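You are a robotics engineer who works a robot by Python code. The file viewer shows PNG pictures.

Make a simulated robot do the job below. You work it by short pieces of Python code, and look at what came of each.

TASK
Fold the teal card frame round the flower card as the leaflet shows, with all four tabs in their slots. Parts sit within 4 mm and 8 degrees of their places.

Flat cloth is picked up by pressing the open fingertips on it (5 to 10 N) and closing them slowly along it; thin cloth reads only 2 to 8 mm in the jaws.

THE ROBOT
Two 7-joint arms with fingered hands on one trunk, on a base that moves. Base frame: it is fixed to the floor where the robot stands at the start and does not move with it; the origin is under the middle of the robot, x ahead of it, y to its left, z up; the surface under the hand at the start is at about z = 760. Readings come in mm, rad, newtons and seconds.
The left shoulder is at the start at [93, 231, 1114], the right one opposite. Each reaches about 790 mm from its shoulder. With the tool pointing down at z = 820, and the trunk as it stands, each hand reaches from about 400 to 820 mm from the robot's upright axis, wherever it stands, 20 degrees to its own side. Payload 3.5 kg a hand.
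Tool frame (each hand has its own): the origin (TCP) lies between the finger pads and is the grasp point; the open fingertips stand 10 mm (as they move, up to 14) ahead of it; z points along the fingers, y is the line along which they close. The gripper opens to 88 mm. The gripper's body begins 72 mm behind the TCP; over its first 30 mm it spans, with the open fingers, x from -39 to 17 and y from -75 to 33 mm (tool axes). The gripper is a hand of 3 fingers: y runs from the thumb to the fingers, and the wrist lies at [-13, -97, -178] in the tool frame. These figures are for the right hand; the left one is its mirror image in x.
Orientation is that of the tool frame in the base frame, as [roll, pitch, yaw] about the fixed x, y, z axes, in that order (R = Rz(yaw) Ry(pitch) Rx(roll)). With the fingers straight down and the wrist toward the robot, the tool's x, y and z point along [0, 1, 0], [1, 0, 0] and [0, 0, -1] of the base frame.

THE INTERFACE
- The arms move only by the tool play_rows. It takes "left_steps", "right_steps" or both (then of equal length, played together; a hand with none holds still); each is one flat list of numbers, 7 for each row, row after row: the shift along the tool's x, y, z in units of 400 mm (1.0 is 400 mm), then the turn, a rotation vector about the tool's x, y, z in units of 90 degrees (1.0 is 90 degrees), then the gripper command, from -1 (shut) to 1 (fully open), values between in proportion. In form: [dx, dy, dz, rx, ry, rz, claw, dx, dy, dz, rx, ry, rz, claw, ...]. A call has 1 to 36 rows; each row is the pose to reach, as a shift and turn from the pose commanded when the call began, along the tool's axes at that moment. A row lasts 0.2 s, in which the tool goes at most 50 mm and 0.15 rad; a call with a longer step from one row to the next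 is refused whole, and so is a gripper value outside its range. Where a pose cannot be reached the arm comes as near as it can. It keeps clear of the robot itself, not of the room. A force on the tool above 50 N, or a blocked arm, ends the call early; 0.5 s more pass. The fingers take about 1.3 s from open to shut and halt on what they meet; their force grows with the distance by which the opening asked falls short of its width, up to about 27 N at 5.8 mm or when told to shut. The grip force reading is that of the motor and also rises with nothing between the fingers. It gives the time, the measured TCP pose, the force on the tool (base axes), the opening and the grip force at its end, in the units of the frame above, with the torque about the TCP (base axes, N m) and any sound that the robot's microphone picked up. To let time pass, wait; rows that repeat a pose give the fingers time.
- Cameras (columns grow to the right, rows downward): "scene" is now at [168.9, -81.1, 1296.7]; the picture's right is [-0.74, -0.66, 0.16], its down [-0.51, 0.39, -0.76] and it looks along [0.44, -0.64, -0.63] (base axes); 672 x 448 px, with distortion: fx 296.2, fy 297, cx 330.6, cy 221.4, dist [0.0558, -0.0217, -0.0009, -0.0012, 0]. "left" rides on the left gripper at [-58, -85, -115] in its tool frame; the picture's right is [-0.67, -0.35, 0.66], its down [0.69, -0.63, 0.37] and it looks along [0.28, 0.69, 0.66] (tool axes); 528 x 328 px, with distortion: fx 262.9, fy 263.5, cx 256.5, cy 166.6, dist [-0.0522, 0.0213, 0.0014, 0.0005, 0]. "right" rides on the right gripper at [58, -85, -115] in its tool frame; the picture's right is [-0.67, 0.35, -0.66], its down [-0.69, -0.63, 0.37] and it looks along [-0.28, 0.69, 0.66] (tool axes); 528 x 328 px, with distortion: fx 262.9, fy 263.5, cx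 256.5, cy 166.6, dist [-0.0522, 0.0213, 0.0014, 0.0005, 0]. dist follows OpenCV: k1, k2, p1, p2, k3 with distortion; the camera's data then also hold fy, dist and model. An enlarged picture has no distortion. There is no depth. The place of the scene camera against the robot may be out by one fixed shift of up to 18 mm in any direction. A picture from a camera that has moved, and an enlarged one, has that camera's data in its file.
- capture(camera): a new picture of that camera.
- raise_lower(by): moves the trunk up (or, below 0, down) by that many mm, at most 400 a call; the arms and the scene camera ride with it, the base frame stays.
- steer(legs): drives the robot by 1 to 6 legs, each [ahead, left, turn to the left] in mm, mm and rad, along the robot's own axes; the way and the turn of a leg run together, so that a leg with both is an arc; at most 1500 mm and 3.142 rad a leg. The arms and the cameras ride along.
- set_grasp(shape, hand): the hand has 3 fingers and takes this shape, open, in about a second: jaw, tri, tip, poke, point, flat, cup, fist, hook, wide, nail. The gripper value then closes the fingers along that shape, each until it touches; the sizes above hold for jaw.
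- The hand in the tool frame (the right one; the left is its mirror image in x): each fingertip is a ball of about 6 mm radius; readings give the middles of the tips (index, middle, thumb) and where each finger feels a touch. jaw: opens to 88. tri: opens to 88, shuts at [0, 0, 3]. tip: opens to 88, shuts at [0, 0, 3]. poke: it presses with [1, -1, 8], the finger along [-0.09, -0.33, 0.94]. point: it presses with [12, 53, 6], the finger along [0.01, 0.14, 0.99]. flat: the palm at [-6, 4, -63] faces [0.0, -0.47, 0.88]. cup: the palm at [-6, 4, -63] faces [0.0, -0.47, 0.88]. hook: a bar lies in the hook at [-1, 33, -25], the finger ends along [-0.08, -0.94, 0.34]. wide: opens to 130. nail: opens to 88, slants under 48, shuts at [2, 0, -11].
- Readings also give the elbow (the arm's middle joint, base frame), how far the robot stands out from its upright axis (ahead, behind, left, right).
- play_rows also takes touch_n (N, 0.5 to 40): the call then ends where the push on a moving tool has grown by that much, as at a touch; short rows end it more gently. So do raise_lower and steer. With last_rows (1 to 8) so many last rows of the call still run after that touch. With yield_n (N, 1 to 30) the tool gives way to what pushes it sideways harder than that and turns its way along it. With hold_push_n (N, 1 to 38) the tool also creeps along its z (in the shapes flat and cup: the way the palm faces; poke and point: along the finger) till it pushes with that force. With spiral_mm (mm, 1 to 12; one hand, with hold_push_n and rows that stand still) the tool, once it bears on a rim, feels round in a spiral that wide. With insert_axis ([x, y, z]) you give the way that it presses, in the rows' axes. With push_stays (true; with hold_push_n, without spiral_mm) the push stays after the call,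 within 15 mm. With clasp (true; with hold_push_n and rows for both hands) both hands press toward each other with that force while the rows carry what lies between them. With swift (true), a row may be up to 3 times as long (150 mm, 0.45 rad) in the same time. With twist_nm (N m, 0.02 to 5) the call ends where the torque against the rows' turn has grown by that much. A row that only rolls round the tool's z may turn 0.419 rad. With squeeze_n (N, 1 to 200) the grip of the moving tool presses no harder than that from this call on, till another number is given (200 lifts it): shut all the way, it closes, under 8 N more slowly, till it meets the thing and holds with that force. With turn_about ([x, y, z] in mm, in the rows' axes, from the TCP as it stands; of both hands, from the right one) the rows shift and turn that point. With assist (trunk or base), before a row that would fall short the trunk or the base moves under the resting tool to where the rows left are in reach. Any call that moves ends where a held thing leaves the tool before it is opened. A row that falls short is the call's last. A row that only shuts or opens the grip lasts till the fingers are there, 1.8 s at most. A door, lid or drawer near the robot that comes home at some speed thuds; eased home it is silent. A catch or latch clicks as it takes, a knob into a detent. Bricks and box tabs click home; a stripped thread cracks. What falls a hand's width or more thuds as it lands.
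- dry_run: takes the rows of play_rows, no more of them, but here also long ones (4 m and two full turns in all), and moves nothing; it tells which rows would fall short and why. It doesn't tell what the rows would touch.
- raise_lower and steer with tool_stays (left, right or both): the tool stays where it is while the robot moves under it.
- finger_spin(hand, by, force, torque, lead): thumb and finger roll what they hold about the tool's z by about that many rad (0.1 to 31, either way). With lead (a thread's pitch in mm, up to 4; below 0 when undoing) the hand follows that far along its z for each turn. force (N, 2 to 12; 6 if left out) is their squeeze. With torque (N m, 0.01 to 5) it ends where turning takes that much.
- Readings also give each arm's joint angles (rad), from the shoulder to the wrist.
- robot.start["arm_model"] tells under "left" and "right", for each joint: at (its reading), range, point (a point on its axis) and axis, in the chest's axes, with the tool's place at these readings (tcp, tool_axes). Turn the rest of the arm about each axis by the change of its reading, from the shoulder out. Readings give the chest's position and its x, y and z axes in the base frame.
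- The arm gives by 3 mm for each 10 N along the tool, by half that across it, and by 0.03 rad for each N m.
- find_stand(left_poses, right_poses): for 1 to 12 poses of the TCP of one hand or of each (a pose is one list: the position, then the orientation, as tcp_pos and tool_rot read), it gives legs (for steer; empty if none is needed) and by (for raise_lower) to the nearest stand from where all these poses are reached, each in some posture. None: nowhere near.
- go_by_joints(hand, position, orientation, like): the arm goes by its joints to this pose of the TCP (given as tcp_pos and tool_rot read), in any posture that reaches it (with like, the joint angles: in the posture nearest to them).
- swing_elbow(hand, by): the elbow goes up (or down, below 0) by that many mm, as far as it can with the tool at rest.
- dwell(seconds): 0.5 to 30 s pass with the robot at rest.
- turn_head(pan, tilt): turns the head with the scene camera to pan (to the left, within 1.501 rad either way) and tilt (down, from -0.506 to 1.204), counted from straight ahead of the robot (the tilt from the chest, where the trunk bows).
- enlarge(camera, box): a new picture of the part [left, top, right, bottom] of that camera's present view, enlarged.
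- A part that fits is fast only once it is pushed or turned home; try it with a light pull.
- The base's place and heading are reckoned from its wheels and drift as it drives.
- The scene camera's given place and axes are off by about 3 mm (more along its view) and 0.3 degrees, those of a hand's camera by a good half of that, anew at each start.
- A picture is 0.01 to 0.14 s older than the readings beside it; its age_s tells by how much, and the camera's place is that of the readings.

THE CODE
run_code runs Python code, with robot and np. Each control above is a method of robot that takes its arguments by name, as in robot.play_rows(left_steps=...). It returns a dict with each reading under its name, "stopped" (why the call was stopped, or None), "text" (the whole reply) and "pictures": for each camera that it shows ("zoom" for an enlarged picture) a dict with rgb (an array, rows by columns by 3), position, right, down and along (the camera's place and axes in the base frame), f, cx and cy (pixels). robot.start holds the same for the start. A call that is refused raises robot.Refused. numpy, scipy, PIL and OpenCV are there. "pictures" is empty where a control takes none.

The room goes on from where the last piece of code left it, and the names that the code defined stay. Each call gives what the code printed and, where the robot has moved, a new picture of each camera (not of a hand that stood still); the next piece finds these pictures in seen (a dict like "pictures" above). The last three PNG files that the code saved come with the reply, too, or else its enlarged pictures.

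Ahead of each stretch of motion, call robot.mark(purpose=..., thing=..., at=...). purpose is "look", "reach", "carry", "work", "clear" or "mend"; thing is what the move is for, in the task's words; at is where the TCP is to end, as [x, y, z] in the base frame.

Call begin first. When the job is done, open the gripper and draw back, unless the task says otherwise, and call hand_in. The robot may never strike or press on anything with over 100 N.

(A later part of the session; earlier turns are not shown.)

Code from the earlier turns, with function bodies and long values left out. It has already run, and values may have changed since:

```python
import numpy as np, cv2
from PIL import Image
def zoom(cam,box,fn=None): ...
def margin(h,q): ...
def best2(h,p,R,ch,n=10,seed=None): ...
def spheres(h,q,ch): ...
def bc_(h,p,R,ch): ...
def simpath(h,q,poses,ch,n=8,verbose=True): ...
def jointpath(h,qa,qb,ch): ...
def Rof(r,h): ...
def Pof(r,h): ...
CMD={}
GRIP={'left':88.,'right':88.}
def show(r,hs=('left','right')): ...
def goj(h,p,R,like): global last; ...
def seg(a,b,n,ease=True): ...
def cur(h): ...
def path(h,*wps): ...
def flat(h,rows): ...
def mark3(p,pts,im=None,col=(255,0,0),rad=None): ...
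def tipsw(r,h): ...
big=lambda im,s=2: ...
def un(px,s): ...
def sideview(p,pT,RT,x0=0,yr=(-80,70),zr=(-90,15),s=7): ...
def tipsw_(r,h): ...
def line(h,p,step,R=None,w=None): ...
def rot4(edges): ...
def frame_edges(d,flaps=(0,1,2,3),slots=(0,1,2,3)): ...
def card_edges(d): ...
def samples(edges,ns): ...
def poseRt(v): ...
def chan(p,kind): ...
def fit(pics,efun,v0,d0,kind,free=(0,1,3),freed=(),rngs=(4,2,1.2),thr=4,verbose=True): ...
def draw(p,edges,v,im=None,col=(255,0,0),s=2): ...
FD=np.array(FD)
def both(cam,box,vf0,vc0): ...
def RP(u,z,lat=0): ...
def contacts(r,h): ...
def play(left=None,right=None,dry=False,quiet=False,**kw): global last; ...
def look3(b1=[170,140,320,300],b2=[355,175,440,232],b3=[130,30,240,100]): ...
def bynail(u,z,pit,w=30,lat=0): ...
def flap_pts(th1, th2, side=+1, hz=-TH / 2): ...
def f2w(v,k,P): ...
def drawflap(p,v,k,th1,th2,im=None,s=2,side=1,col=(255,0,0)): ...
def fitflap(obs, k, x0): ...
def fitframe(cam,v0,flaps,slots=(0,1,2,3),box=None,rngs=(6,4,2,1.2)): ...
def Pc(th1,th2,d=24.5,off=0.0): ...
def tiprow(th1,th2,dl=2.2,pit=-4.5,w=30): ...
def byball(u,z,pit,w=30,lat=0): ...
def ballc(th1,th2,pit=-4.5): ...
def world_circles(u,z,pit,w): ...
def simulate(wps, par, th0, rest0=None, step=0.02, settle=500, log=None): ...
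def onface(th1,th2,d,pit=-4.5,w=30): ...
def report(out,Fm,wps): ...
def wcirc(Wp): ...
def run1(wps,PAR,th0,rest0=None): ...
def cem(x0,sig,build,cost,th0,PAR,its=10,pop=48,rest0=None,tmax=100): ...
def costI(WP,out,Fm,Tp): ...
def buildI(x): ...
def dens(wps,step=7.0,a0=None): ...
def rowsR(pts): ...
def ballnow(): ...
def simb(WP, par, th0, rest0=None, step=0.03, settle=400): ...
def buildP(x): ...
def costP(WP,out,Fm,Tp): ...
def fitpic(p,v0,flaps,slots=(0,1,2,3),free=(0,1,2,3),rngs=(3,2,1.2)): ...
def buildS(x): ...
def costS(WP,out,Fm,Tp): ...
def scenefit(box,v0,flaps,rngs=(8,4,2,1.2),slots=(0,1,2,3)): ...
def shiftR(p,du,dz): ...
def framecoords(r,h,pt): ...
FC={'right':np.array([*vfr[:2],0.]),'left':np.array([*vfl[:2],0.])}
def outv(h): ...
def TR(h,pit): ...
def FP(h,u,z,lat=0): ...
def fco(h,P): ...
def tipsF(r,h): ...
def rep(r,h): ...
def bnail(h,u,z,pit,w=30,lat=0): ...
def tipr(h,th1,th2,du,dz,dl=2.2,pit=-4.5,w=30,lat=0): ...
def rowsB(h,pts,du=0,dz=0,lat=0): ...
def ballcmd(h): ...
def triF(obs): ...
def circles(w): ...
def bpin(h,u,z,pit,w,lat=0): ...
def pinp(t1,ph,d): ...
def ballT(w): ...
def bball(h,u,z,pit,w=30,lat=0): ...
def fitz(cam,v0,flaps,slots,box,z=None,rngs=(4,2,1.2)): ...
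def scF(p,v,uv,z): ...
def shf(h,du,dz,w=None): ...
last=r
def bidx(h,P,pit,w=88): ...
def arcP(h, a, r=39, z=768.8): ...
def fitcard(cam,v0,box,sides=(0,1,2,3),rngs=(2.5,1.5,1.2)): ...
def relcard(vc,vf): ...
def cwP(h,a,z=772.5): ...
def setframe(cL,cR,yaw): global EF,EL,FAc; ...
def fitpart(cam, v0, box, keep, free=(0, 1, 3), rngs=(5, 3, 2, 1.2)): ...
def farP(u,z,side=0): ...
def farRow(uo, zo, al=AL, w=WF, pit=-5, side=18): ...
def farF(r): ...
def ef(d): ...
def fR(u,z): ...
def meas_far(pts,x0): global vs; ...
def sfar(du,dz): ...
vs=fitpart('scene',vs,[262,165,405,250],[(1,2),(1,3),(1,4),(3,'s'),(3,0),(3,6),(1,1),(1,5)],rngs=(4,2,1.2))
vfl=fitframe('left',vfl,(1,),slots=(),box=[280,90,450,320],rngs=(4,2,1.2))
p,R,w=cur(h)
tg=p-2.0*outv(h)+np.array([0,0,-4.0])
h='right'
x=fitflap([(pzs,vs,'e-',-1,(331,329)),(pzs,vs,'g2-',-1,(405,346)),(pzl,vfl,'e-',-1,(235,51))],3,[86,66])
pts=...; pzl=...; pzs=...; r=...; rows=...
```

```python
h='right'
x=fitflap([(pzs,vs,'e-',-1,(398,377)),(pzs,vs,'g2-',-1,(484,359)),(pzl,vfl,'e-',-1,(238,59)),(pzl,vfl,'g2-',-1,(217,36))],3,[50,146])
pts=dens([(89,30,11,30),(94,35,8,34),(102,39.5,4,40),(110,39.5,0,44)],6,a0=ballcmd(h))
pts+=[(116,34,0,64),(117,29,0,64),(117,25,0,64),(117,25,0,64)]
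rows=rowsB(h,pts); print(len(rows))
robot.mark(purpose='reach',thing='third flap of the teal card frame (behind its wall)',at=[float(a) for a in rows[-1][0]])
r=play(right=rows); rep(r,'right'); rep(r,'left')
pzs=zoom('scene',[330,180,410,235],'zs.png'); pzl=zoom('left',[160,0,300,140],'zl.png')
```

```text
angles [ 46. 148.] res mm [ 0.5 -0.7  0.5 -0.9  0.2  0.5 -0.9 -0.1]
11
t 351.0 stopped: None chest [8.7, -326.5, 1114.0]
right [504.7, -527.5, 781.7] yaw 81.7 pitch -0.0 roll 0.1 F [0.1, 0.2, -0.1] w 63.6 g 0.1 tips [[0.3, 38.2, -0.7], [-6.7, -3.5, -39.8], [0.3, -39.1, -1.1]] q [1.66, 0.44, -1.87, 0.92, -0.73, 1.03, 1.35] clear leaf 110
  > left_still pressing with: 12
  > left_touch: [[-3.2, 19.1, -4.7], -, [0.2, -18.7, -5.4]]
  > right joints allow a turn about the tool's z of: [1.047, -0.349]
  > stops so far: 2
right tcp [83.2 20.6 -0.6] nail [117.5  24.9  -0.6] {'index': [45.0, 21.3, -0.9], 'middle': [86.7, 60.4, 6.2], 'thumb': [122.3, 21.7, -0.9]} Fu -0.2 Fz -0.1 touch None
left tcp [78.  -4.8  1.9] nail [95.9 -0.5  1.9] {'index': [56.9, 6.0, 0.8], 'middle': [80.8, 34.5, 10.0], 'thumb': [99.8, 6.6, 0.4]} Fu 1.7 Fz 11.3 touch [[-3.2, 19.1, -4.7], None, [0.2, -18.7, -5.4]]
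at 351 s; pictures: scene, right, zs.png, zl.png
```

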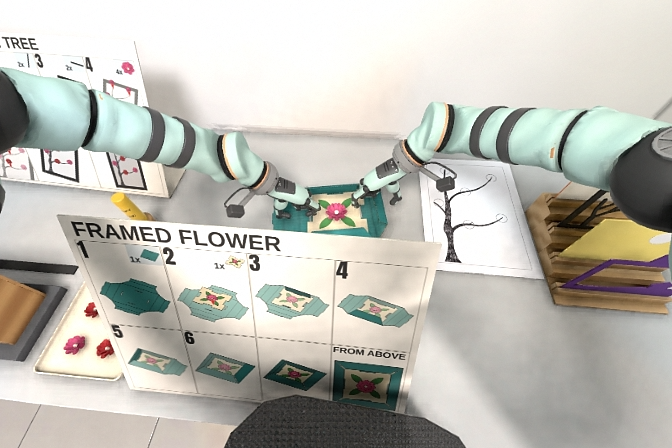

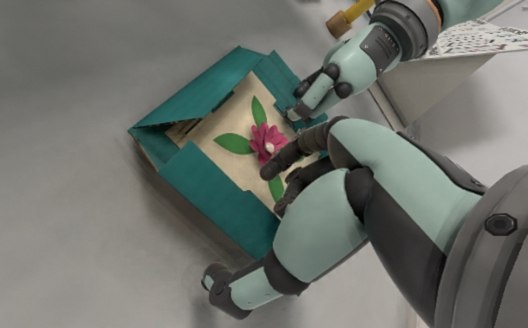

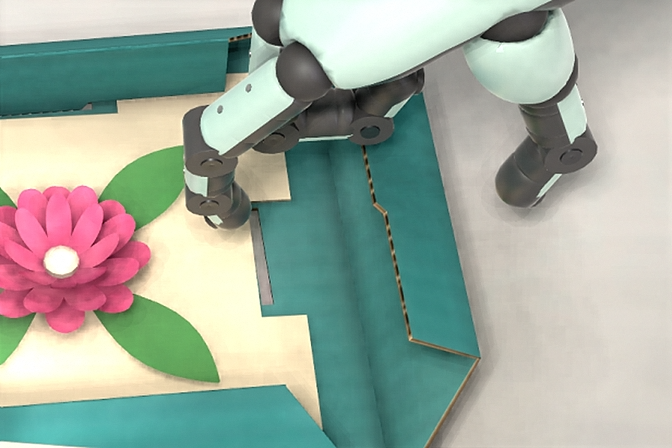

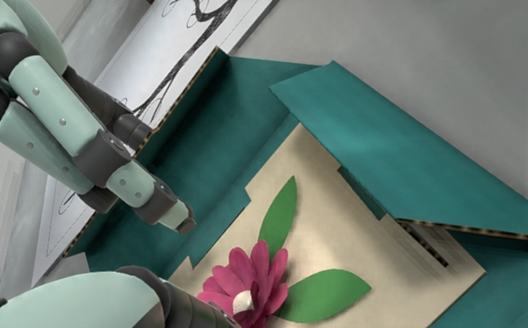

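```python
h='right'
x=fitflap([(pzs,vs,'e-',-1,(411,340)),(pzs,vs,'g2-',-1,(480,357)),(pzl,vfl,'e-',-1,(219,47))],3,[46,100]); print(Pc(*x).round(1))
def ballT(w):
    if w<=48: return np.array([0,-(w/2+5.3),-10.8])
    if w<64: s=(w-48)/16; return np.array([0,-(29.3+9.4*s),-10.8+9.8*s])
    return np.array([0,-(38.7+(w-64)*11.3/24),-1+(w-64)*2.5/24])
pts=[(116.5,22.5,0,64),(111.5,22.5,0,64),(106,23.5,0,64),(100.5,24.5,0,64),(95.5,24.5,0,64),(86,28,0,44),(83,28,1,44),(80,27.5,2,38),(77,26.5,2,32),(74.5,26,2,26)]+[(74.5,26,2,26)]*3
rows=rowsB(h,pts); print([fco(h,a[0]).round(1)[:2].tolist() for a in rows])
if x[1]>85:
    robot.mark(purpose='work',thing='third flap of the teal card frame (fold the wall over)',at=[float(a) for a in rows[-1][0]])
    r=play(right=rows); rep(r,'right'); rep(r,'left')
    pzs=zoom('scene',[325,185,395,235],'zs.png'); pzl=zoom('left',[170,20,300,150],'zl.png')
```

```text
angles [ 48.8 102.7] res mm [-0.1 -0.7  0.6 -0.8  0.1  0.4]
[80.5 36.9]
[[77.8, 21.5], [72.8, 21.5], [67.3, 22.5], [61.8, 23.5], [56.8, 23.5], [58.7, 17.2], [55.9, 16.7], [56.1, 15.9], [56.1, 15.0], [56.6, 14.6], [56.6, 14.6], [56.6, 14.6], [56.6, 14.6]]
t 356.8 stopped: None chest [8.7, -326.6, 1114.0]
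right [508.0, -501.3, 774.4] yaw 81.7 pitch 1.9 roll 0.3 F [0.0, -0.3, -0.1] w 27.0 g 0.1 tips [[2.6, 19.3, -11.0], [-6.4, -4.0, -40.1], [1.3, -20.2, -12.1]] q [1.67, 0.36, -1.89, 0.87, -0.74, 1.01, 1.41] clear leaf 89
  > left_mean force: [-0.15, 0.98, 12.2]
  > left_still pressing with: 12
  > left_touch: [[-4.3, 19.8, -4.2], -, -]
  > right_mean force: [-0.2, -0.9, 0.34]
  > right_touch: [-, -, [-2.5, -15.0, -4.6]]
  > right joints allow a turn about the tool's z of: [1.047, -0.349]
  > stops so far: 2
right tcp [56.8 13.3 -1.1] nail [72.7 18.1 -1.1] {'index': [37.2, 23.7, -3.7], 'middle': [59.5, 53.5, 5.5], 'thumb': [76.6, 26.1, -2.3]} Fu 0.9 Fz 0.3 touch [None, None, [-2.5, -15.0, -4.6]]
left tcp [77.9 -4.9  1.9] nail [95.8 -0.6  1.9] {'index': [56.8, 5.9, 0.8], 'middle': [80.7, 34.4, 10.0], 'thumb': [99.7, 6.5, 0.4]} Fu 0.9 Fz 12.2 touch [[-4.3, 19.8, -4.2], None, None]
at 357 s; pictures: scene, right, zs.png, zl.png
```

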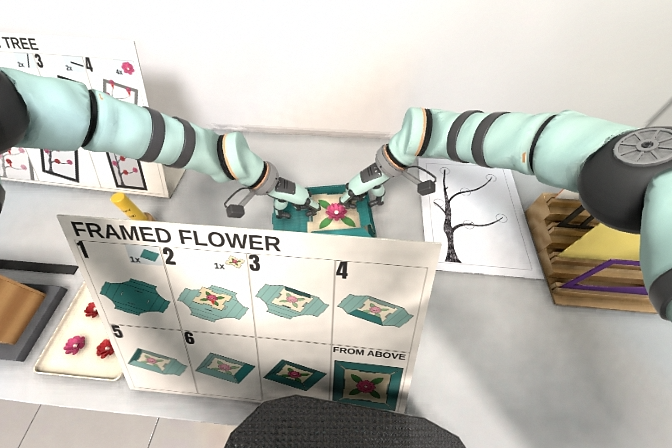

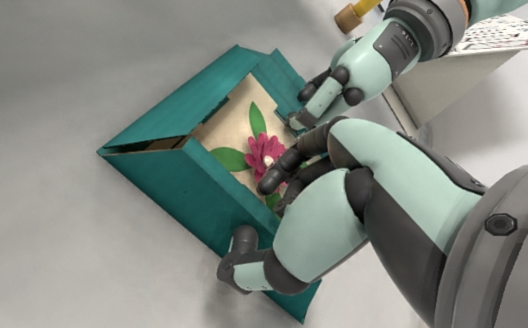

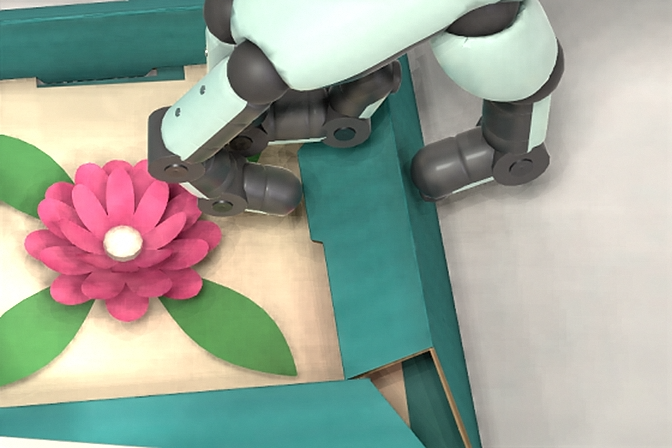

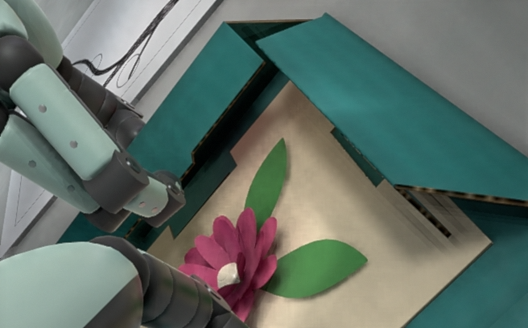

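```python
def refit3():
    global vs,vfl
    vs=fitpart('scene',vs,[262,165,405,250],[(1,2),(1,3),(1,4),(1,1),(1,5),(1,0),(1,6)],rngs=(4,2,1.2))
    vfl=fitframe('left',vfl,(1,),slots=(),box=[280,90,450,320],rngs=(4,2,1.2))
refit3()
x=fitflap([(pzs,vs,'e-',-1,(344,379)),(pzs,vs,'g2-',-1,(430,348)),(pzs,vs,'t-',-1,(310,238)),(pzl,vfl,'e-',-1,(264,61)),(pzl,vfl,'g2-',-1,(223,21)),(pzl,vfl,'t-',-1,(193,162))],3,[116,100]); print(Pc(*x).round(1),Pc(x[0],x[1],0).round(1))
print('thumb',scF(pzs,vs,(435,176),25.5),'index',scF(pzs,vs,(279,192),23.1),ballcmd('right'))
Image.fromarray(drawflap(pzs,vs,3,*x,s=1.5,side=-1,im=draw(pzs,frame_edges(FD,flaps=()),vs,col=(255,255,0),s=1.5))).save('zs.png')
```

```text
pose [ 514.25 -451.06  761.5    -8.83    0.      0.  ] dims [] n 28 mad 0.05
pose [ 517.07 -447.38  762.45   -8.75    0.      0.  ] dims [] n 125 mad 0.05
angles [113.7  96.7] res mm [ 0.   0.   0.  -0.5 -0.1  0.5 -0.2 -0.1  0.4  0.  -0.3  0.1]
[45.4 18.3] [66.5 30.7]
thumb [ -2.7 -75.8  25.5] index [ -1.8 -39.   23.1] [74.5 26.   2.  26. ]
at 357 s; pictures: zs.png
```

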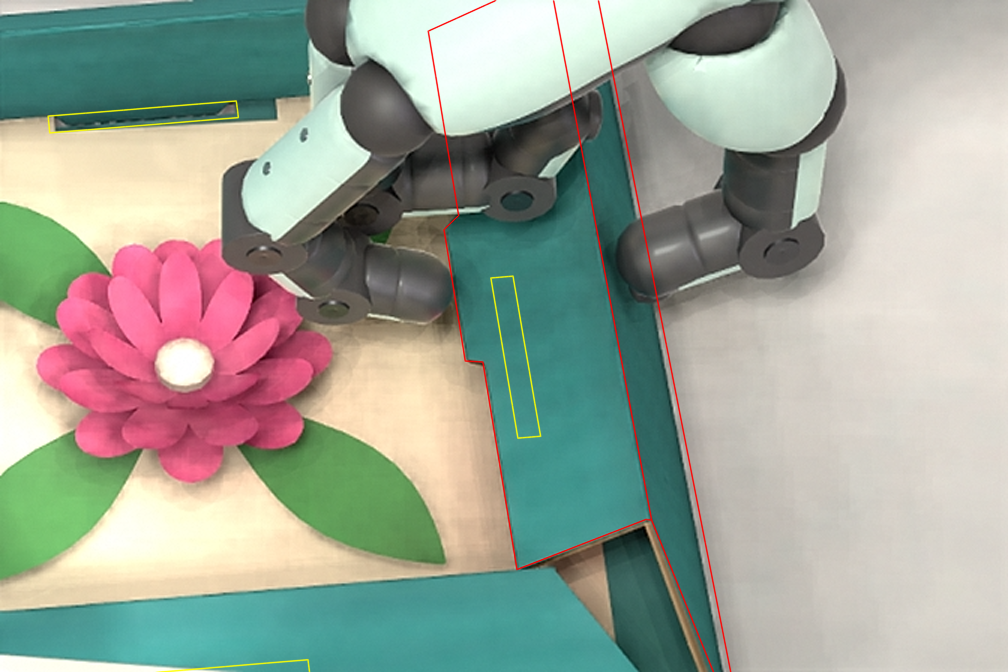

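```python
h='right'
pts=[(72.5,27.5,0,26),(71.8,28,0,22),(71.8,28,0,18),(72,26.5,4,14.5),(72.4,24.3,10,11.2)]+[(72.4,24.3,10,11.2)]*6
rows=rowsB(h,pts,lat=1)
robot.mark(purpose='work',thing='third flap of the teal card frame (swing its tab over the slot)',at=[float(a) for a in rows[-1][0]])
r=play(right=rows); rep(r,'right'); print(r['right_gripper_width'])
pzs=zoom('scene',[335,195,390,235],'zs.png'); pzl=zoom('left',[190,25,280,135],'zl.png')
```

```text
t 359.2 stopped: stopped in row 9 (right hand): the held thing left the tool; the commanded pose is now the measured one chest [8.1, -324.8, 1114.1]
right [508.7, -507.0, 775.9] yaw 81.6 pitch 9.9 roll 0.3 F [-0.5, -1.0, 3.4] w 10.2 g 0.1 tips [[1.5, 12.2, -10.2], [-7.1, -4.2, -41.6], [1.8, -12.0, -11.6]] q [1.74, 0.31, -1.99, 0.87, -0.8, 1.01, 1.52] clear leaf 78
  > left_mean force: [0.31, 0.0, 13.29]
  > left_still pressing with: 12
  > left_touch: [[-4.7, 18.8, -3.6], -, -]
  > right_mean force: [0.9, 5.21, 7.46]
  > right_touch: [[4.8, 8.7, -4.8], -, -]
  > right joints allow a turn about the tool's z of: [0.873, -0.175]
  > stops so far: 2
  > stopped in row 9 (right hand): the held thing left the tool; the commanded pose is now the measured one
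right tcp [62.4 14.8  0.4] nail [69.1 20.3  0.4] {'index': [48.6, 22.7, -1.0], 'middle': [59.3, 56.5, 7.7], 'thumb': [72.2, 28.3, -1.4]} Fu -5.3 Fz 7.5 touch [[4.8, 8.7, -4.8], None, None]
10.2
at 359 s; pictures: scene, right, zs.png, zl.png
```

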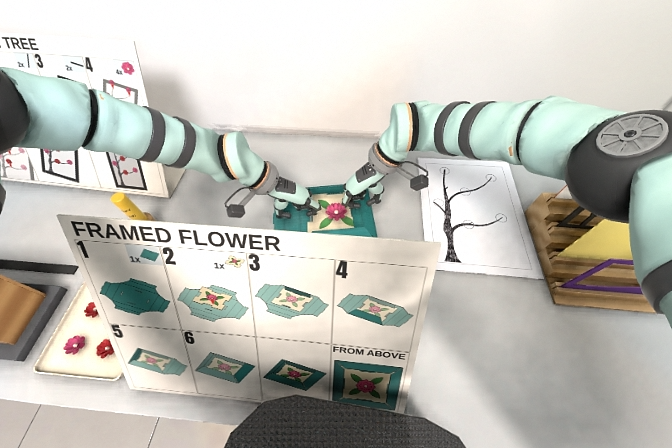

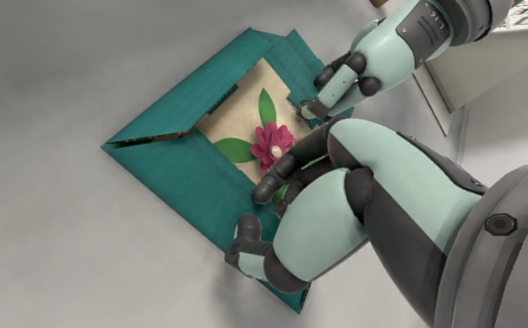

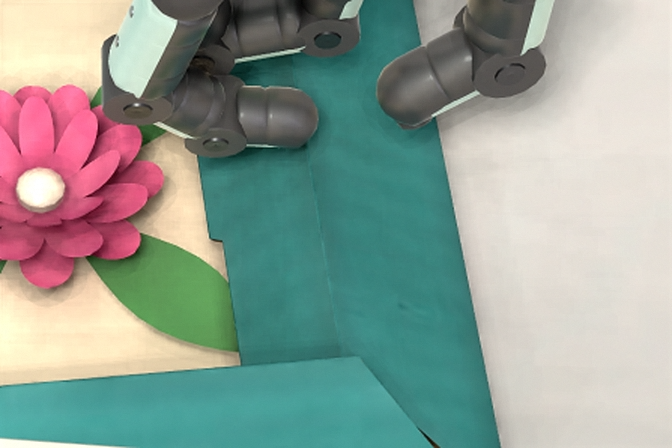

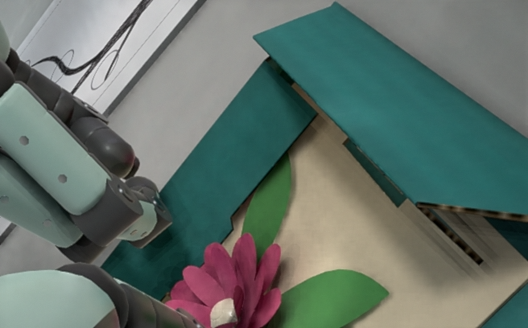

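```python
h='right'; print(GRIP[h],ballcmd(h))
GRIP[h]=11.2
pts=dens([(73,33,12,11.2),(76,42,16,11.2)],4,a0=ballcmd(h)); pts+=[pts[-1]]*2
rows=rowsB(h,pts,lat=1)
robot.mark(purpose='mend',thing='third flap of the teal card frame (let it spring back up)',at=[float(a) for a in rows[-1][0]])
r=play(right=rows); rep(r,'right'); print(r['right_gripper_width'])
pzs=zoom('scene',[300,175,400,240],'zs.png'); pzl=zoom('left',[170,10,310,150],'zl.png'); pzr=zoom('right',[80,60,290,260],'zr.png')
```

```text
26 [78.5115647  28.59832463  9.94600081 26.        ]
t 360.8 stopped: None chest [8.4, -325.1, 1114.1]
right [509.8, -513.1, 789.0] yaw 81.6 pitch 15.8 roll 0.1 F [0.1, 0.2, 0.1] w 12.4 g 0.0 tips [[1.5, 12.2, -10.2], [-7.8, -4.2, -39.6], [1.8, -12.0, -11.6]] q [1.81, 0.29, -2.05, 0.89, -0.84, 1.02, 1.6] clear leaf 79
  > left_mean force: [-0.81, -1.85, 11.61]
  > left_still pressing with: 12
  > left_touch: [[-4.0, 18.6, -3.8], -, -]
  > right_mean force: [-0.02, -0.05, 0.08]
  > right joints allow a turn about the tool's z of: [0.698, -0.349]
  > stops so far: 2
right tcp [68.2 27.9  2.4] nail [75.4 34.4  2.4] {'index': [53.7, 34.4, 0.9], 'middle': [61.5, 67.1, 10.2], 'thumb': [76.6, 42.3, 0.6]} Fu 0.1 Fz 0.1 touch None
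12.4
at 361 s; pictures: scene, right, zs.png, zl.png, zr.png
```

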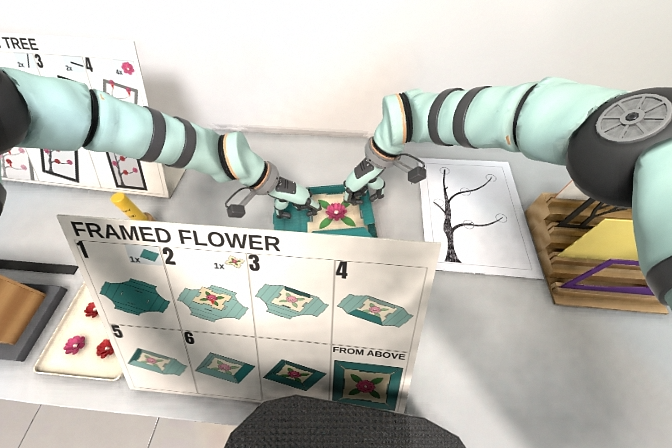

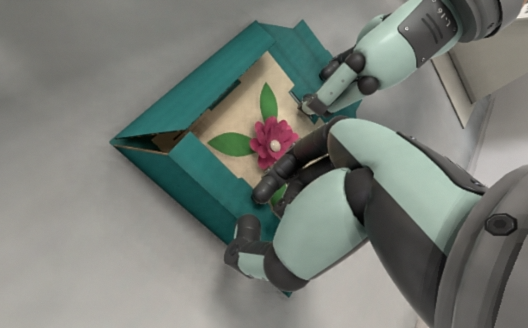

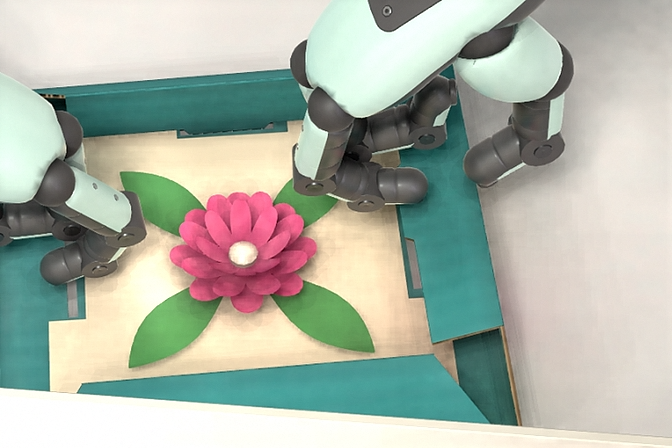

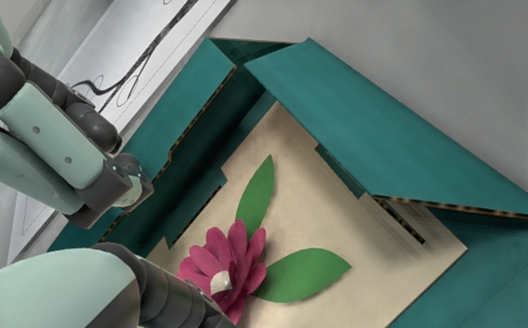

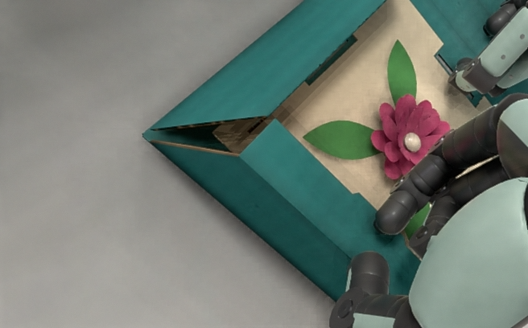

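```python
refit3()
x=fitflap([(pzs,vs,'e-',-1,(432,343)),(pzs,vs,'g2-',-1,(501,326)),(pzs,vs,'t-',-1,(405,238)),(pzl,vfl,'e-',-1,(235,66)),(pzl,vfl,'g2-',-1,(205,38))],3,[101,97]); print(Pc(*x).round(1),Pc(x[0],x[1],0).round(1))
print('thumb',scF(pzs,vs,(483,165),41.7),'index',scF(pzs,vs,(410,186),33.8),ballcmd('right'))
PAR=np.array([[mn,28,22,sb_,du,dz,24.5,mp] for mn,sb_,du,dz,mp in [(0.3,46,0,0,1),(0.7,46,0,0,1),(1.2,46,0,0,1.2),(0.7,35,0,0,1),(0.7,46,1.2,0,1),(0.7,46,-1.2,0,1)]])
wps=[(76.6,42.3,16,12.2),(78,38.5,16,12.2),(77.7,34,16,12.2),(76.7,30,16,12.2),(75.2,26,16,12.2),(73.7,23,16,12.2),(72.5,20.5,16,12.2),(72,19.3,16,12.2)]
o=run1(wps,PAR,x,x)
for oo in o[2:7]: print(oo[2].round(1).tolist())
```

```text
pose [ 514.52 -453.    761.5    -8.67    0.      0.  ] dims [] n 30 mad 0.04
pose [ 517.03 -449.36  762.42   -8.59    0.      0.  ] dims [] n 125 mad 0.04
angles [102.3  98.4] res mm [-0.  -0.1  0.  -1.  -0.3 -0.1  0.4 -0.   0.3 -0.8]
[49.9 24.1] [72.9 32.8]
thumb [ -0.6 -75.   41.7] index [ -0.4 -52.8  33.8] [76.  42.  16.  11.2]
[78. 38. 16. 12.] 102/107 102/107 102/107 102/107 102/110 102/105
[78. 34. 16. 12.] 107/120 107/120 107/120 107/119 107/123 107/117
[77. 30. 16. 12.] 109/127 114/128 114/128 114/127 115/133 114/124
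[75. 26. 16. 12.] 115/130 119/131 123/134 121/132 118/135 120/128
[74. 23. 16. 12.] 121/131 122/131 129/135 122/131 120/134 124/128
[72. 20. 16. 12.] 127/131 128/131 134/134 128/130 125/134 130/127
[72. 19. 16. 12.] 129/130 130/131 134/133 130/130 127/133 132/127
[72. 19. 16. 12.] 129/130 130/131 134/133 130/130 127/133 132/127
rest             102/ 98 102/ 98 102/ 98 102/ 98 102/ 98 102/ 98
Fmax [4.9 4.9 2.3 5.2 6.9 3.4]
tip [0. 0. 0. 0. 0. 0.]
[[55.29999923706055, 11.0], [54.900001525878906, 8.600000381469727], [54.900001525878906, 8.600000381469727], [54.70000076293945, 8.899999618530273], [56.70000076293945, 7.599999904632568], [53.599998474121094, 9.600000381469727]]
[[55.599998474121094, 7.800000190734863], [55.599998474121094, 5.900000095367432], [56.20000076293945, 4.099999904632568], [55.599998474121094, 5.199999809265137], [57.29999923706055, 5.900000095367432], [54.099998474121094, 6.199999809265137]]
[[55.099998474121094, 5.099999904632568], [55.099998474121094, 4.800000190734863], [56.29999923706055, 1.399999976158142], [55.0, 4.599999904632568], [56.599998474121094, 5.400000095367432], [53.599998474121094, 4.199999809265137]]
[[54.70000076293945, 2.5999999046325684], [54.79999923706055, 2.299999952316284], [56.20000076293945, -0.6000000238418579], [54.70000076293945, 2.299999952316284], [56.20000076293945, 3.4000000953674316], [53.29999923706055, 1.5]]
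[[54.599998474121094, 1.600000023841858], [54.599998474121094, 1.2999999523162842], [55.5, -0.699999988079071], [54.5, 1.399999976158142], [56.0, 2.5], [53.20000076293945, 0.5]]
at 361 s; pictures: 547_zoom.png, 549_zoom.png
```

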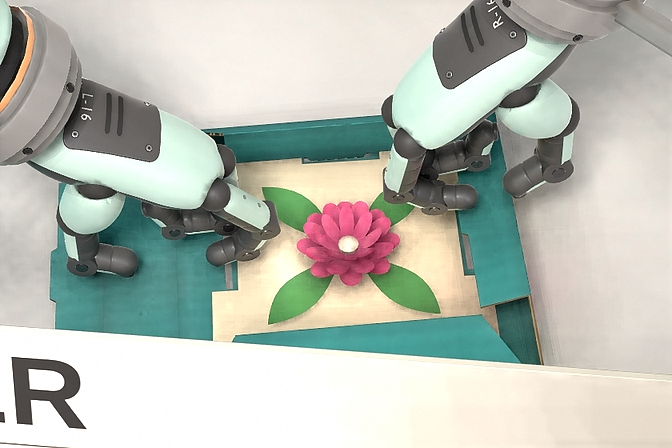

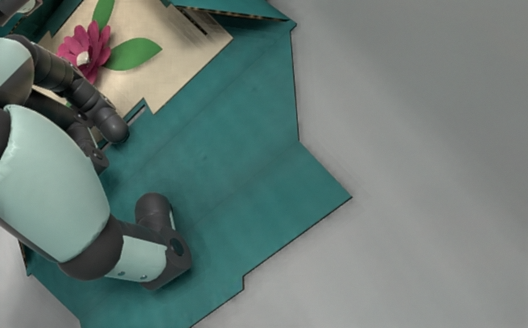

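```python
h='right'
pts=dens([(78,38.5,16,11.2),(77.7,34,16,11.2),(76.7,30,16,11.2),(75.3,26.3,16,11.2)],2.5,a0=ballcmd(h)-np.array([1,0,0,0])); pts+=[pts[-1]]*2
rows=rowsB(h,pts,du=1.0,lat=1)
robot.mark(purpose='work',thing='third flap of the teal card frame (swing its tab over the slot)',at=[float(a) for a in rows[-1][0]])
r=play(right=rows); rep(r,'right'); print(r['right_gripper_width'])
pzs=zoom('scene',[335,195,390,235],'zs.png'); pzl=zoom('left',[190,25,280,135],'zl.png')
```

```text
t 362.9 stopped: None chest [8.3, -324.9, 1114.1]
right [509.9, -513.0, 773.9] yaw 81.6 pitch 15.8 roll 0.1 F [0.2, 0.2, 0.9] w 11.3 g 0.0 tips [[1.5, 12.2, -10.2], [-7.8, -4.2, -39.6], [1.9, -12.9, -12.1]] q [1.78, 0.27, -2.05, 0.85, -0.84, 1.01, 1.59] clear leaf 71
  > left_mean force: [-0.97, -2.79, 12.91]
  > left_still pressing with: 12
  > left_touch: [[-3.7, 17.6, -4.5], -, -]
  > right_mean force: [0.13, 0.31, 1.09]
  > right_touch: [[5.2, 8.0, -4.0], -, [2.9, -7.0, -11.0]]
  > right joints allow a turn about the tool's z of: [0.698, -0.175]
  > stops so far: 2
right tcp [68.1 12.8  2.4] nail [74.8 19.2  2.4] {'index': [53.6, 19.3, 1.0], 'middle': [61.4, 52.0, 10.3], 'thumb': [77.2, 28.0, 0.6]} Fu -0.3 Fz 1.1 touch [[5.2, 8.0, -4.0], None, [2.9, -7.0, -11.0]]
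11.3
at 363 s; pictures: scene, right, zs.png, zl.png
```

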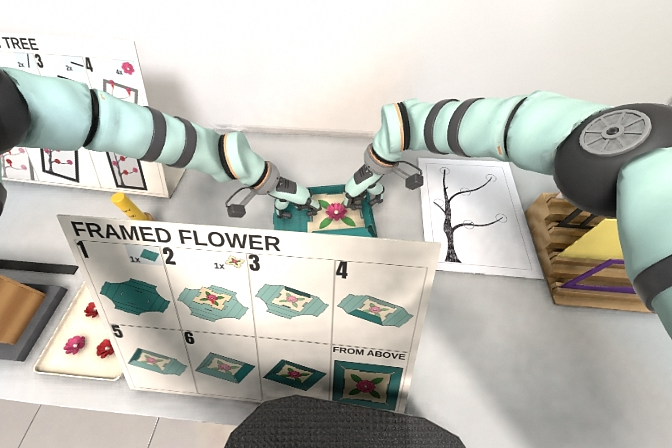

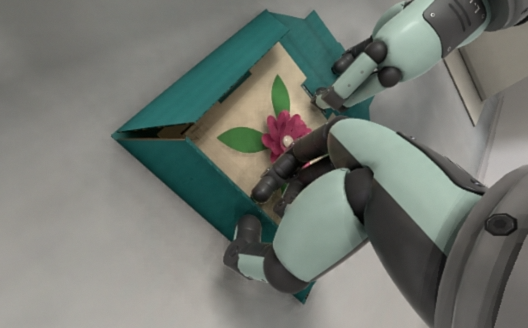

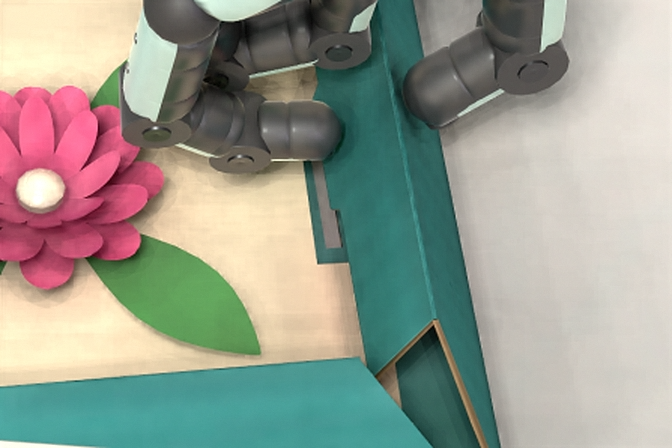

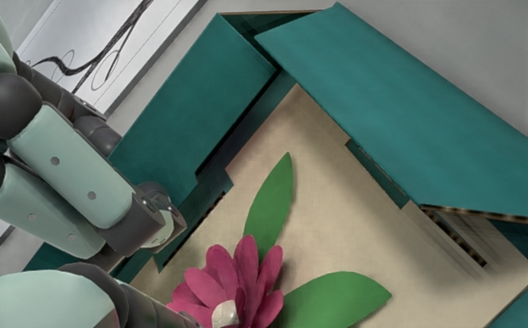

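```python
def meas3(sp,lp,x0):
    refit3()
    x=fitflap([(pzs,vs,n,-1,uv) for n,uv in sp]+[(pzl,vfl,n,-1,uv) for n,uv in lp],3,x0); print('tip',Pc(*x).round(1),'H2',Pc(x[0],x[1],0).round(1))
    Image.fromarray(drawflap(pzs,vs,3,*x,s=1.5,side=-1,im=draw(pzs,frame_edges(FD,flaps=()),vs,col=(255,255,0),s=1.5))).save('zs.png')
    Image.fromarray(drawflap(pzl,vfl,3,*x,side=-1,im=draw(pzl,frame_edges(FD,flaps=()),vfl,col=(255,255,0)))).save('zl.png'); return x
x=meas3([('g2-',(434,320)),('t-',(330,208))],[('e-',(277,71)),('g2-',(216,13)),('t-',(198,183))],[116,128])
```

```text
pose [ 515.4  -453.05  761.5    -8.62    0.      0.  ] dims [] n 30 mad 0.05
pose [ 517.1  -449.3   762.28   -8.58    0.      0.  ] dims [] n 125 mad 0.06
angles [114.1 129.4] res mm [-0.5 -1.5  0.1 -0.5 -0.1 -0.4  0.7 -0.   0.1  0.2]
tip [55.4  8.7] H2 [66.3 30.6]
at 363 s; pictures: zs.png, zl.png
```

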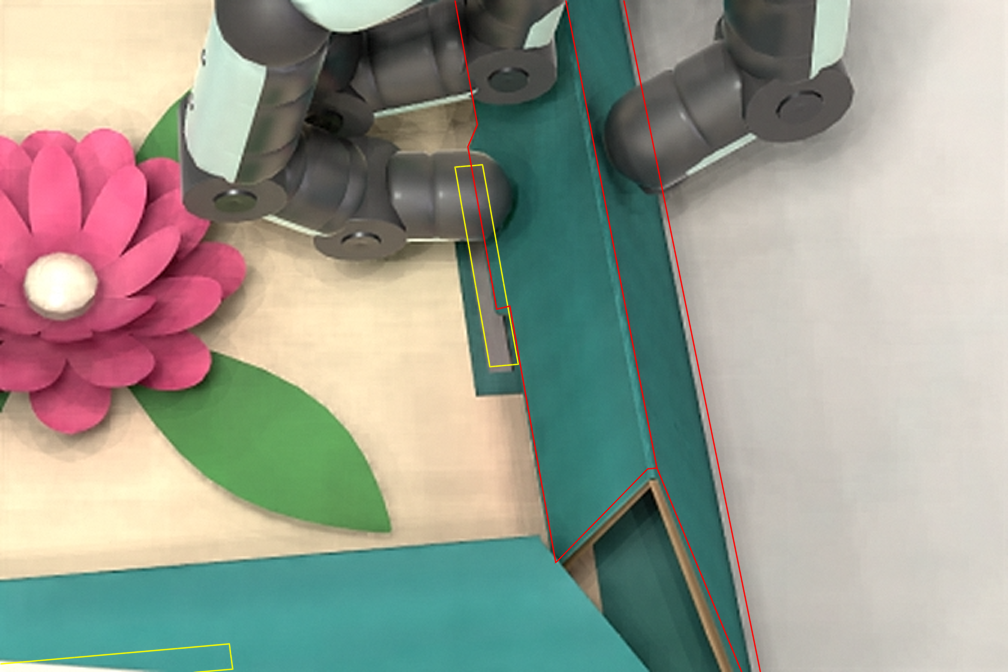

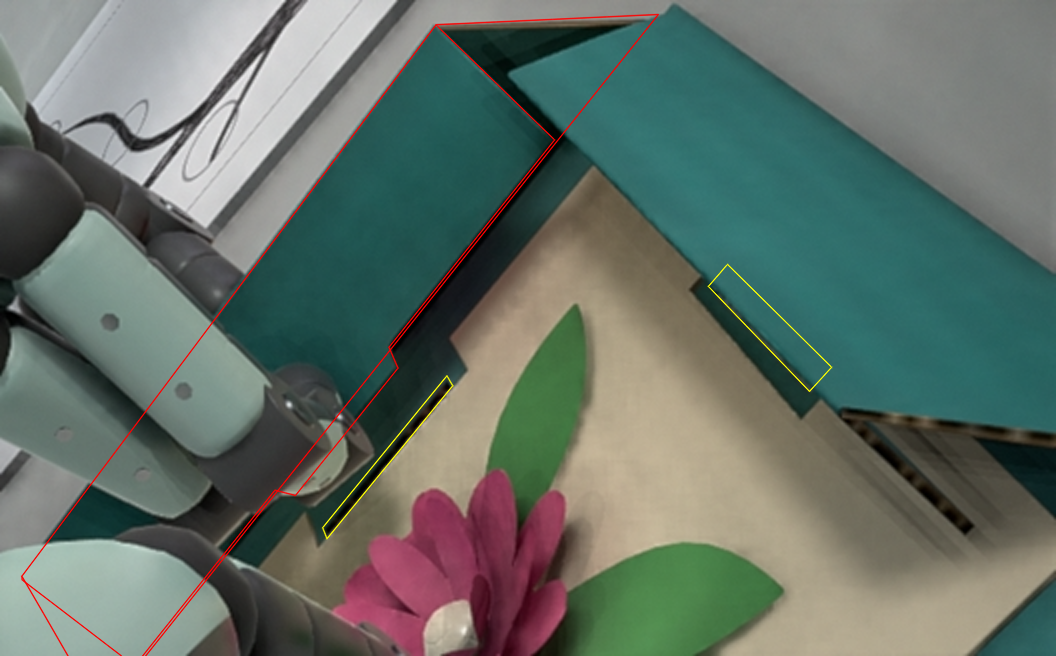

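```python
h='right'
rows=[shf(h,-2.4*k/4,-5.3*k/4) for k in range(1,5)]; rows+=[rows[-1]]*2
r=play(right=rows); rep(r,'right'); print(r['right_gripper_width'])
pzs=zoom('scene',[335,195,390,235],'zs.png'); pzl=zoom('left',[190,25,280,135],'zl.png')
```

```text
t 364.6 stopped: None chest [8.4, -324.9, 1114.1]
right [510.5, -510.4, 767.8] yaw 81.6 pitch 15.8 roll 0.1 F [-0.4, -0.5, 1.2] w 11.2 g 0.0 tips [[1.5, 12.2, -10.2], [-6.9, -3.3, -39.6], [2.4, -12.9, -11.6]] q [1.77, 0.26, -2.05, 0.83, -0.85, 1.02, 1.58] clear leaf 66
  > left_mean force: [-0.56, -1.79, 11.73]
  > left_still pressing with: 12
  > left_touch: [[-3.9, 17.9, -5.6], -, -]
  > right_mean force: [0.78, -0.25, 1.97]
  > right_touch: [[-1.3, 9.0, -5.1], [-7.5, -1.3, -20.7], [0.0, -7.5, -5.0]]
  > right joints allow a turn about the tool's z of: [0.698, -0.175]
  > stops so far: 2
right tcp [65.5  6.7  2.7] nail [72.1 13.   2.7] {'index': [50.9, 13.2, 1.2], 'middle': [57.8, 45.7, 9.6], 'thumb': [74.7, 21.4, 0.3]} Fu 0.1 Fz 2.0 touch [[-1.3, 9.0, -5.1], [-7.5, -1.3, -20.7], [0.0, -7.5, -5.0]]
11.2
at 365 s; pictures: scene, right, zs.png, zl.png
```

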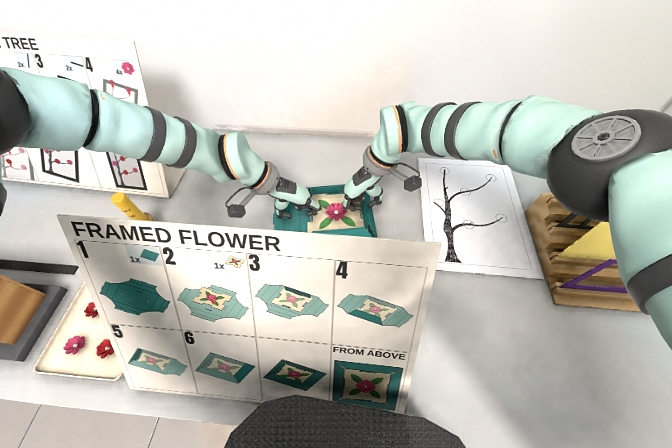

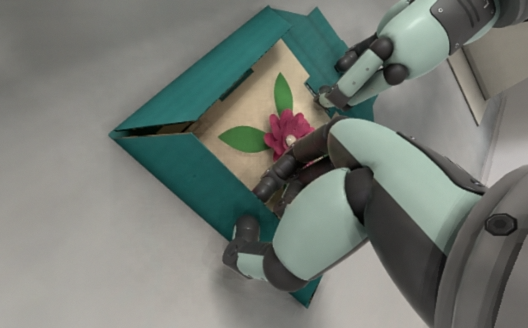

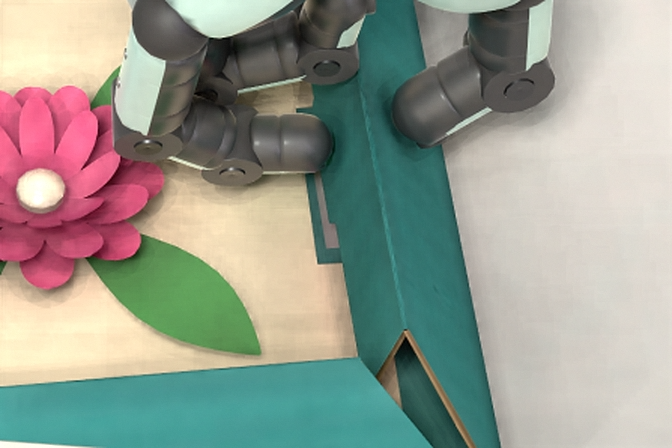

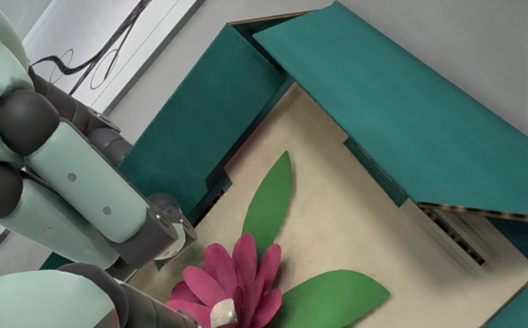

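```python
h='right'
x=meas3([('g2-',(405,329)),('t-',(328,222))],[('e-',(286,77)),('g2-',(227,22)),('t-',(209,190))],[126,132])
tip=Pc(*x)
if 54.3<tip[0]<56.8:
    du=-1.4+(55.4-tip[0])/2
    rows=[shf(h,du*k/4,-3.3*k/4) for k in range(1,5)]; rows+=[rows[-1]]*2
    robot.mark(purpose='work',thing='third flap of the teal card frame (tab into its slot)',at=[float(a) for a in rows[-1][0]])
    r=play(right=rows); rep(r,'right'); print(r['right_gripper_width'])
    pzs=zoom('scene',[335,195,390,235],'zs.png'); pzl=zoom('left',[190,25,280,135],'zl.png')
```

```text
pose [ 515.72 -453.19  761.5    -8.6     0.      0.  ] dims [] n 30 mad 0.04
pose [ 517.09 -449.3   762.38   -8.61    0.      0.  ] dims [] n 125 mad 0.05
angles [123.5 132.1] res mm [-0.4 -1.6  0.2 -0.9  0.2  0.4  0.5  0.2 -0.1  0.1]
tip [55.4  4.3] H2 [61.5 28. ]
t 366.2 stopped: None chest [7.7, -324.5, 1114.2]
right [510.3, -507.3, 766.5] yaw 81.6 pitch 16.0 roll 0.0 F [0.0, 0.5, 7.3] w 12.8 g 0.0 tips [[1.5, 12.2, -10.2], [-7.0, -2.5, -39.3], [2.5, -14.2, -10.6]] q [1.76, 0.24, -2.05, 0.82, -0.85, 1.02, 1.58] clear leaf 63
  > left_mean force: [-0.35, -1.78, 12.31]
  > left_still pressing with: 12
  > left_touch: [[-4.5, 18.5, -3.5], -, -]
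  > right_mean force: [-0.69, 0.58, 5.82]
  > right_touch: [[-2.5, 7.8, -4.6], [-7.5, -1.3, -20.9], [-0.2, -9.2, -5.0]]
  > right joints allow a turn about the tool's z of: [0.698, -0.175]
  > stops so far: 2
right tcp [62.4  5.4  2. ] nail [69.8 12.   2. ] {'index': [47.9, 11.9, 0.5], 'middle': [54.0, 43.9, 9.0], 'thumb': [73.2, 19.5, -0.5]} Fu -0.5 Fz 5.8 touch [[-2.5, 7.8, -4.6], [-7.5, -1.3, -20.9], [-0.2, -9.2, -5.0]]
12.8
at 366 s; pictures: scene, zs.png, zl.png
```

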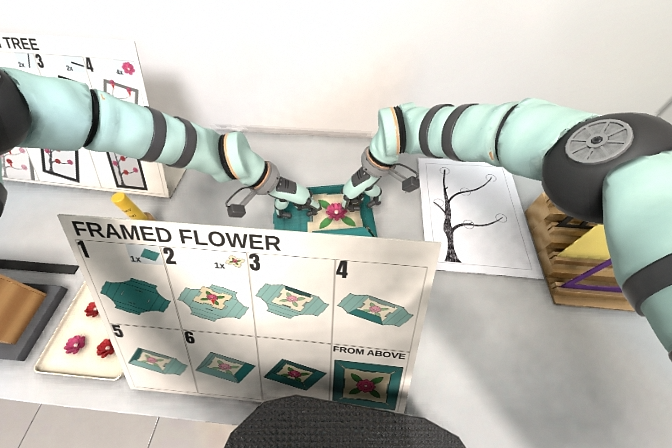

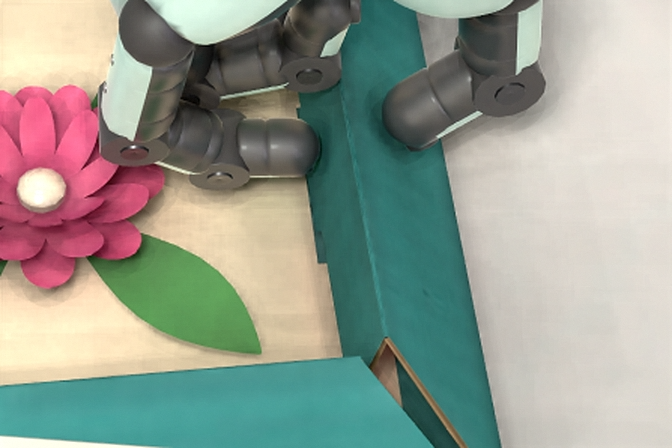

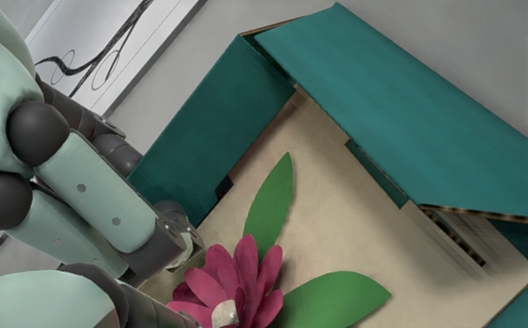

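```python
h='right'
rows=[shf(h,2.6*k/6,-0.4*k/6) for k in range(1,7)]; rows+=[rows[-1]]*2
robot.mark(purpose='work',thing='third flap of the teal card frame (tab into its slot)',at=[float(a) for a in rows[-1][0]])
r=play(right=rows); rep(r,'right'); rep(r,'left'); print(r['right_gripper_width'])
pzs=zoom('scene',[335,195,390,235],'zs.png'); pzl=zoom('left',[190,25,280,135],'zl.png')
```

```text
t 368.4 stopped: None chest [7.9, -324.3, 1114.2]
right [509.8, -510.9, 766.7] yaw 81.6 pitch 15.8 roll -0.1 F [-0.3, 2.0, 6.2] w 11.4 g 0.1 tips [[1.5, 12.2, -10.2], [-8.4, -3.9, -40.0], [1.9, -11.0, -11.9]] q [1.76, 0.25, -2.05, 0.82, -0.85, 1.02, 1.58] clear leaf 64
  > left_mean force: [0.0, -1.7, 11.2]
  > left_still pressing with: 12
  > left_touch: [[-4.7, 19.6, -4.0], -, -]
  > right_mean force: [-0.14, 2.17, 5.78]
  > right_touch: [[-1.4, 9.1, -5.4], [-8.1, 3.5, -19.8], [-1.2, -6.5, -4.8]]
  > right joints allow a turn about the tool's z of: [0.698, -0.175]
  > heard: click
  > stops so far: 2
right tcp [66.1  5.6  2. ] nail [72.8 12.   2. ] {'index': [51.5, 12.1, 0.5], 'middle': [58.9, 45.2, 10.4], 'thumb': [73.4, 20.0, 0.1]} Fu -2.1 Fz 5.8 touch [[-1.4, 9.1, -5.4], [-8.1, 3.5, -19.8], [-1.2, -6.5, -4.8]]
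left tcp [77.  -3.7  1.8] nail [94.8  0.6  1.8] {'index': [55.8, 6.2, 0.6], 'middle': [79.8, 35.6, 10.0], 'thumb': [98.8, 7.7, 0.4]} Fu -1.7 Fz 11.2 touch [[-4.7, 19.6, -4.0], None, None]
11.4
at 368 s; pictures: scene, zs.png, zl.png
```

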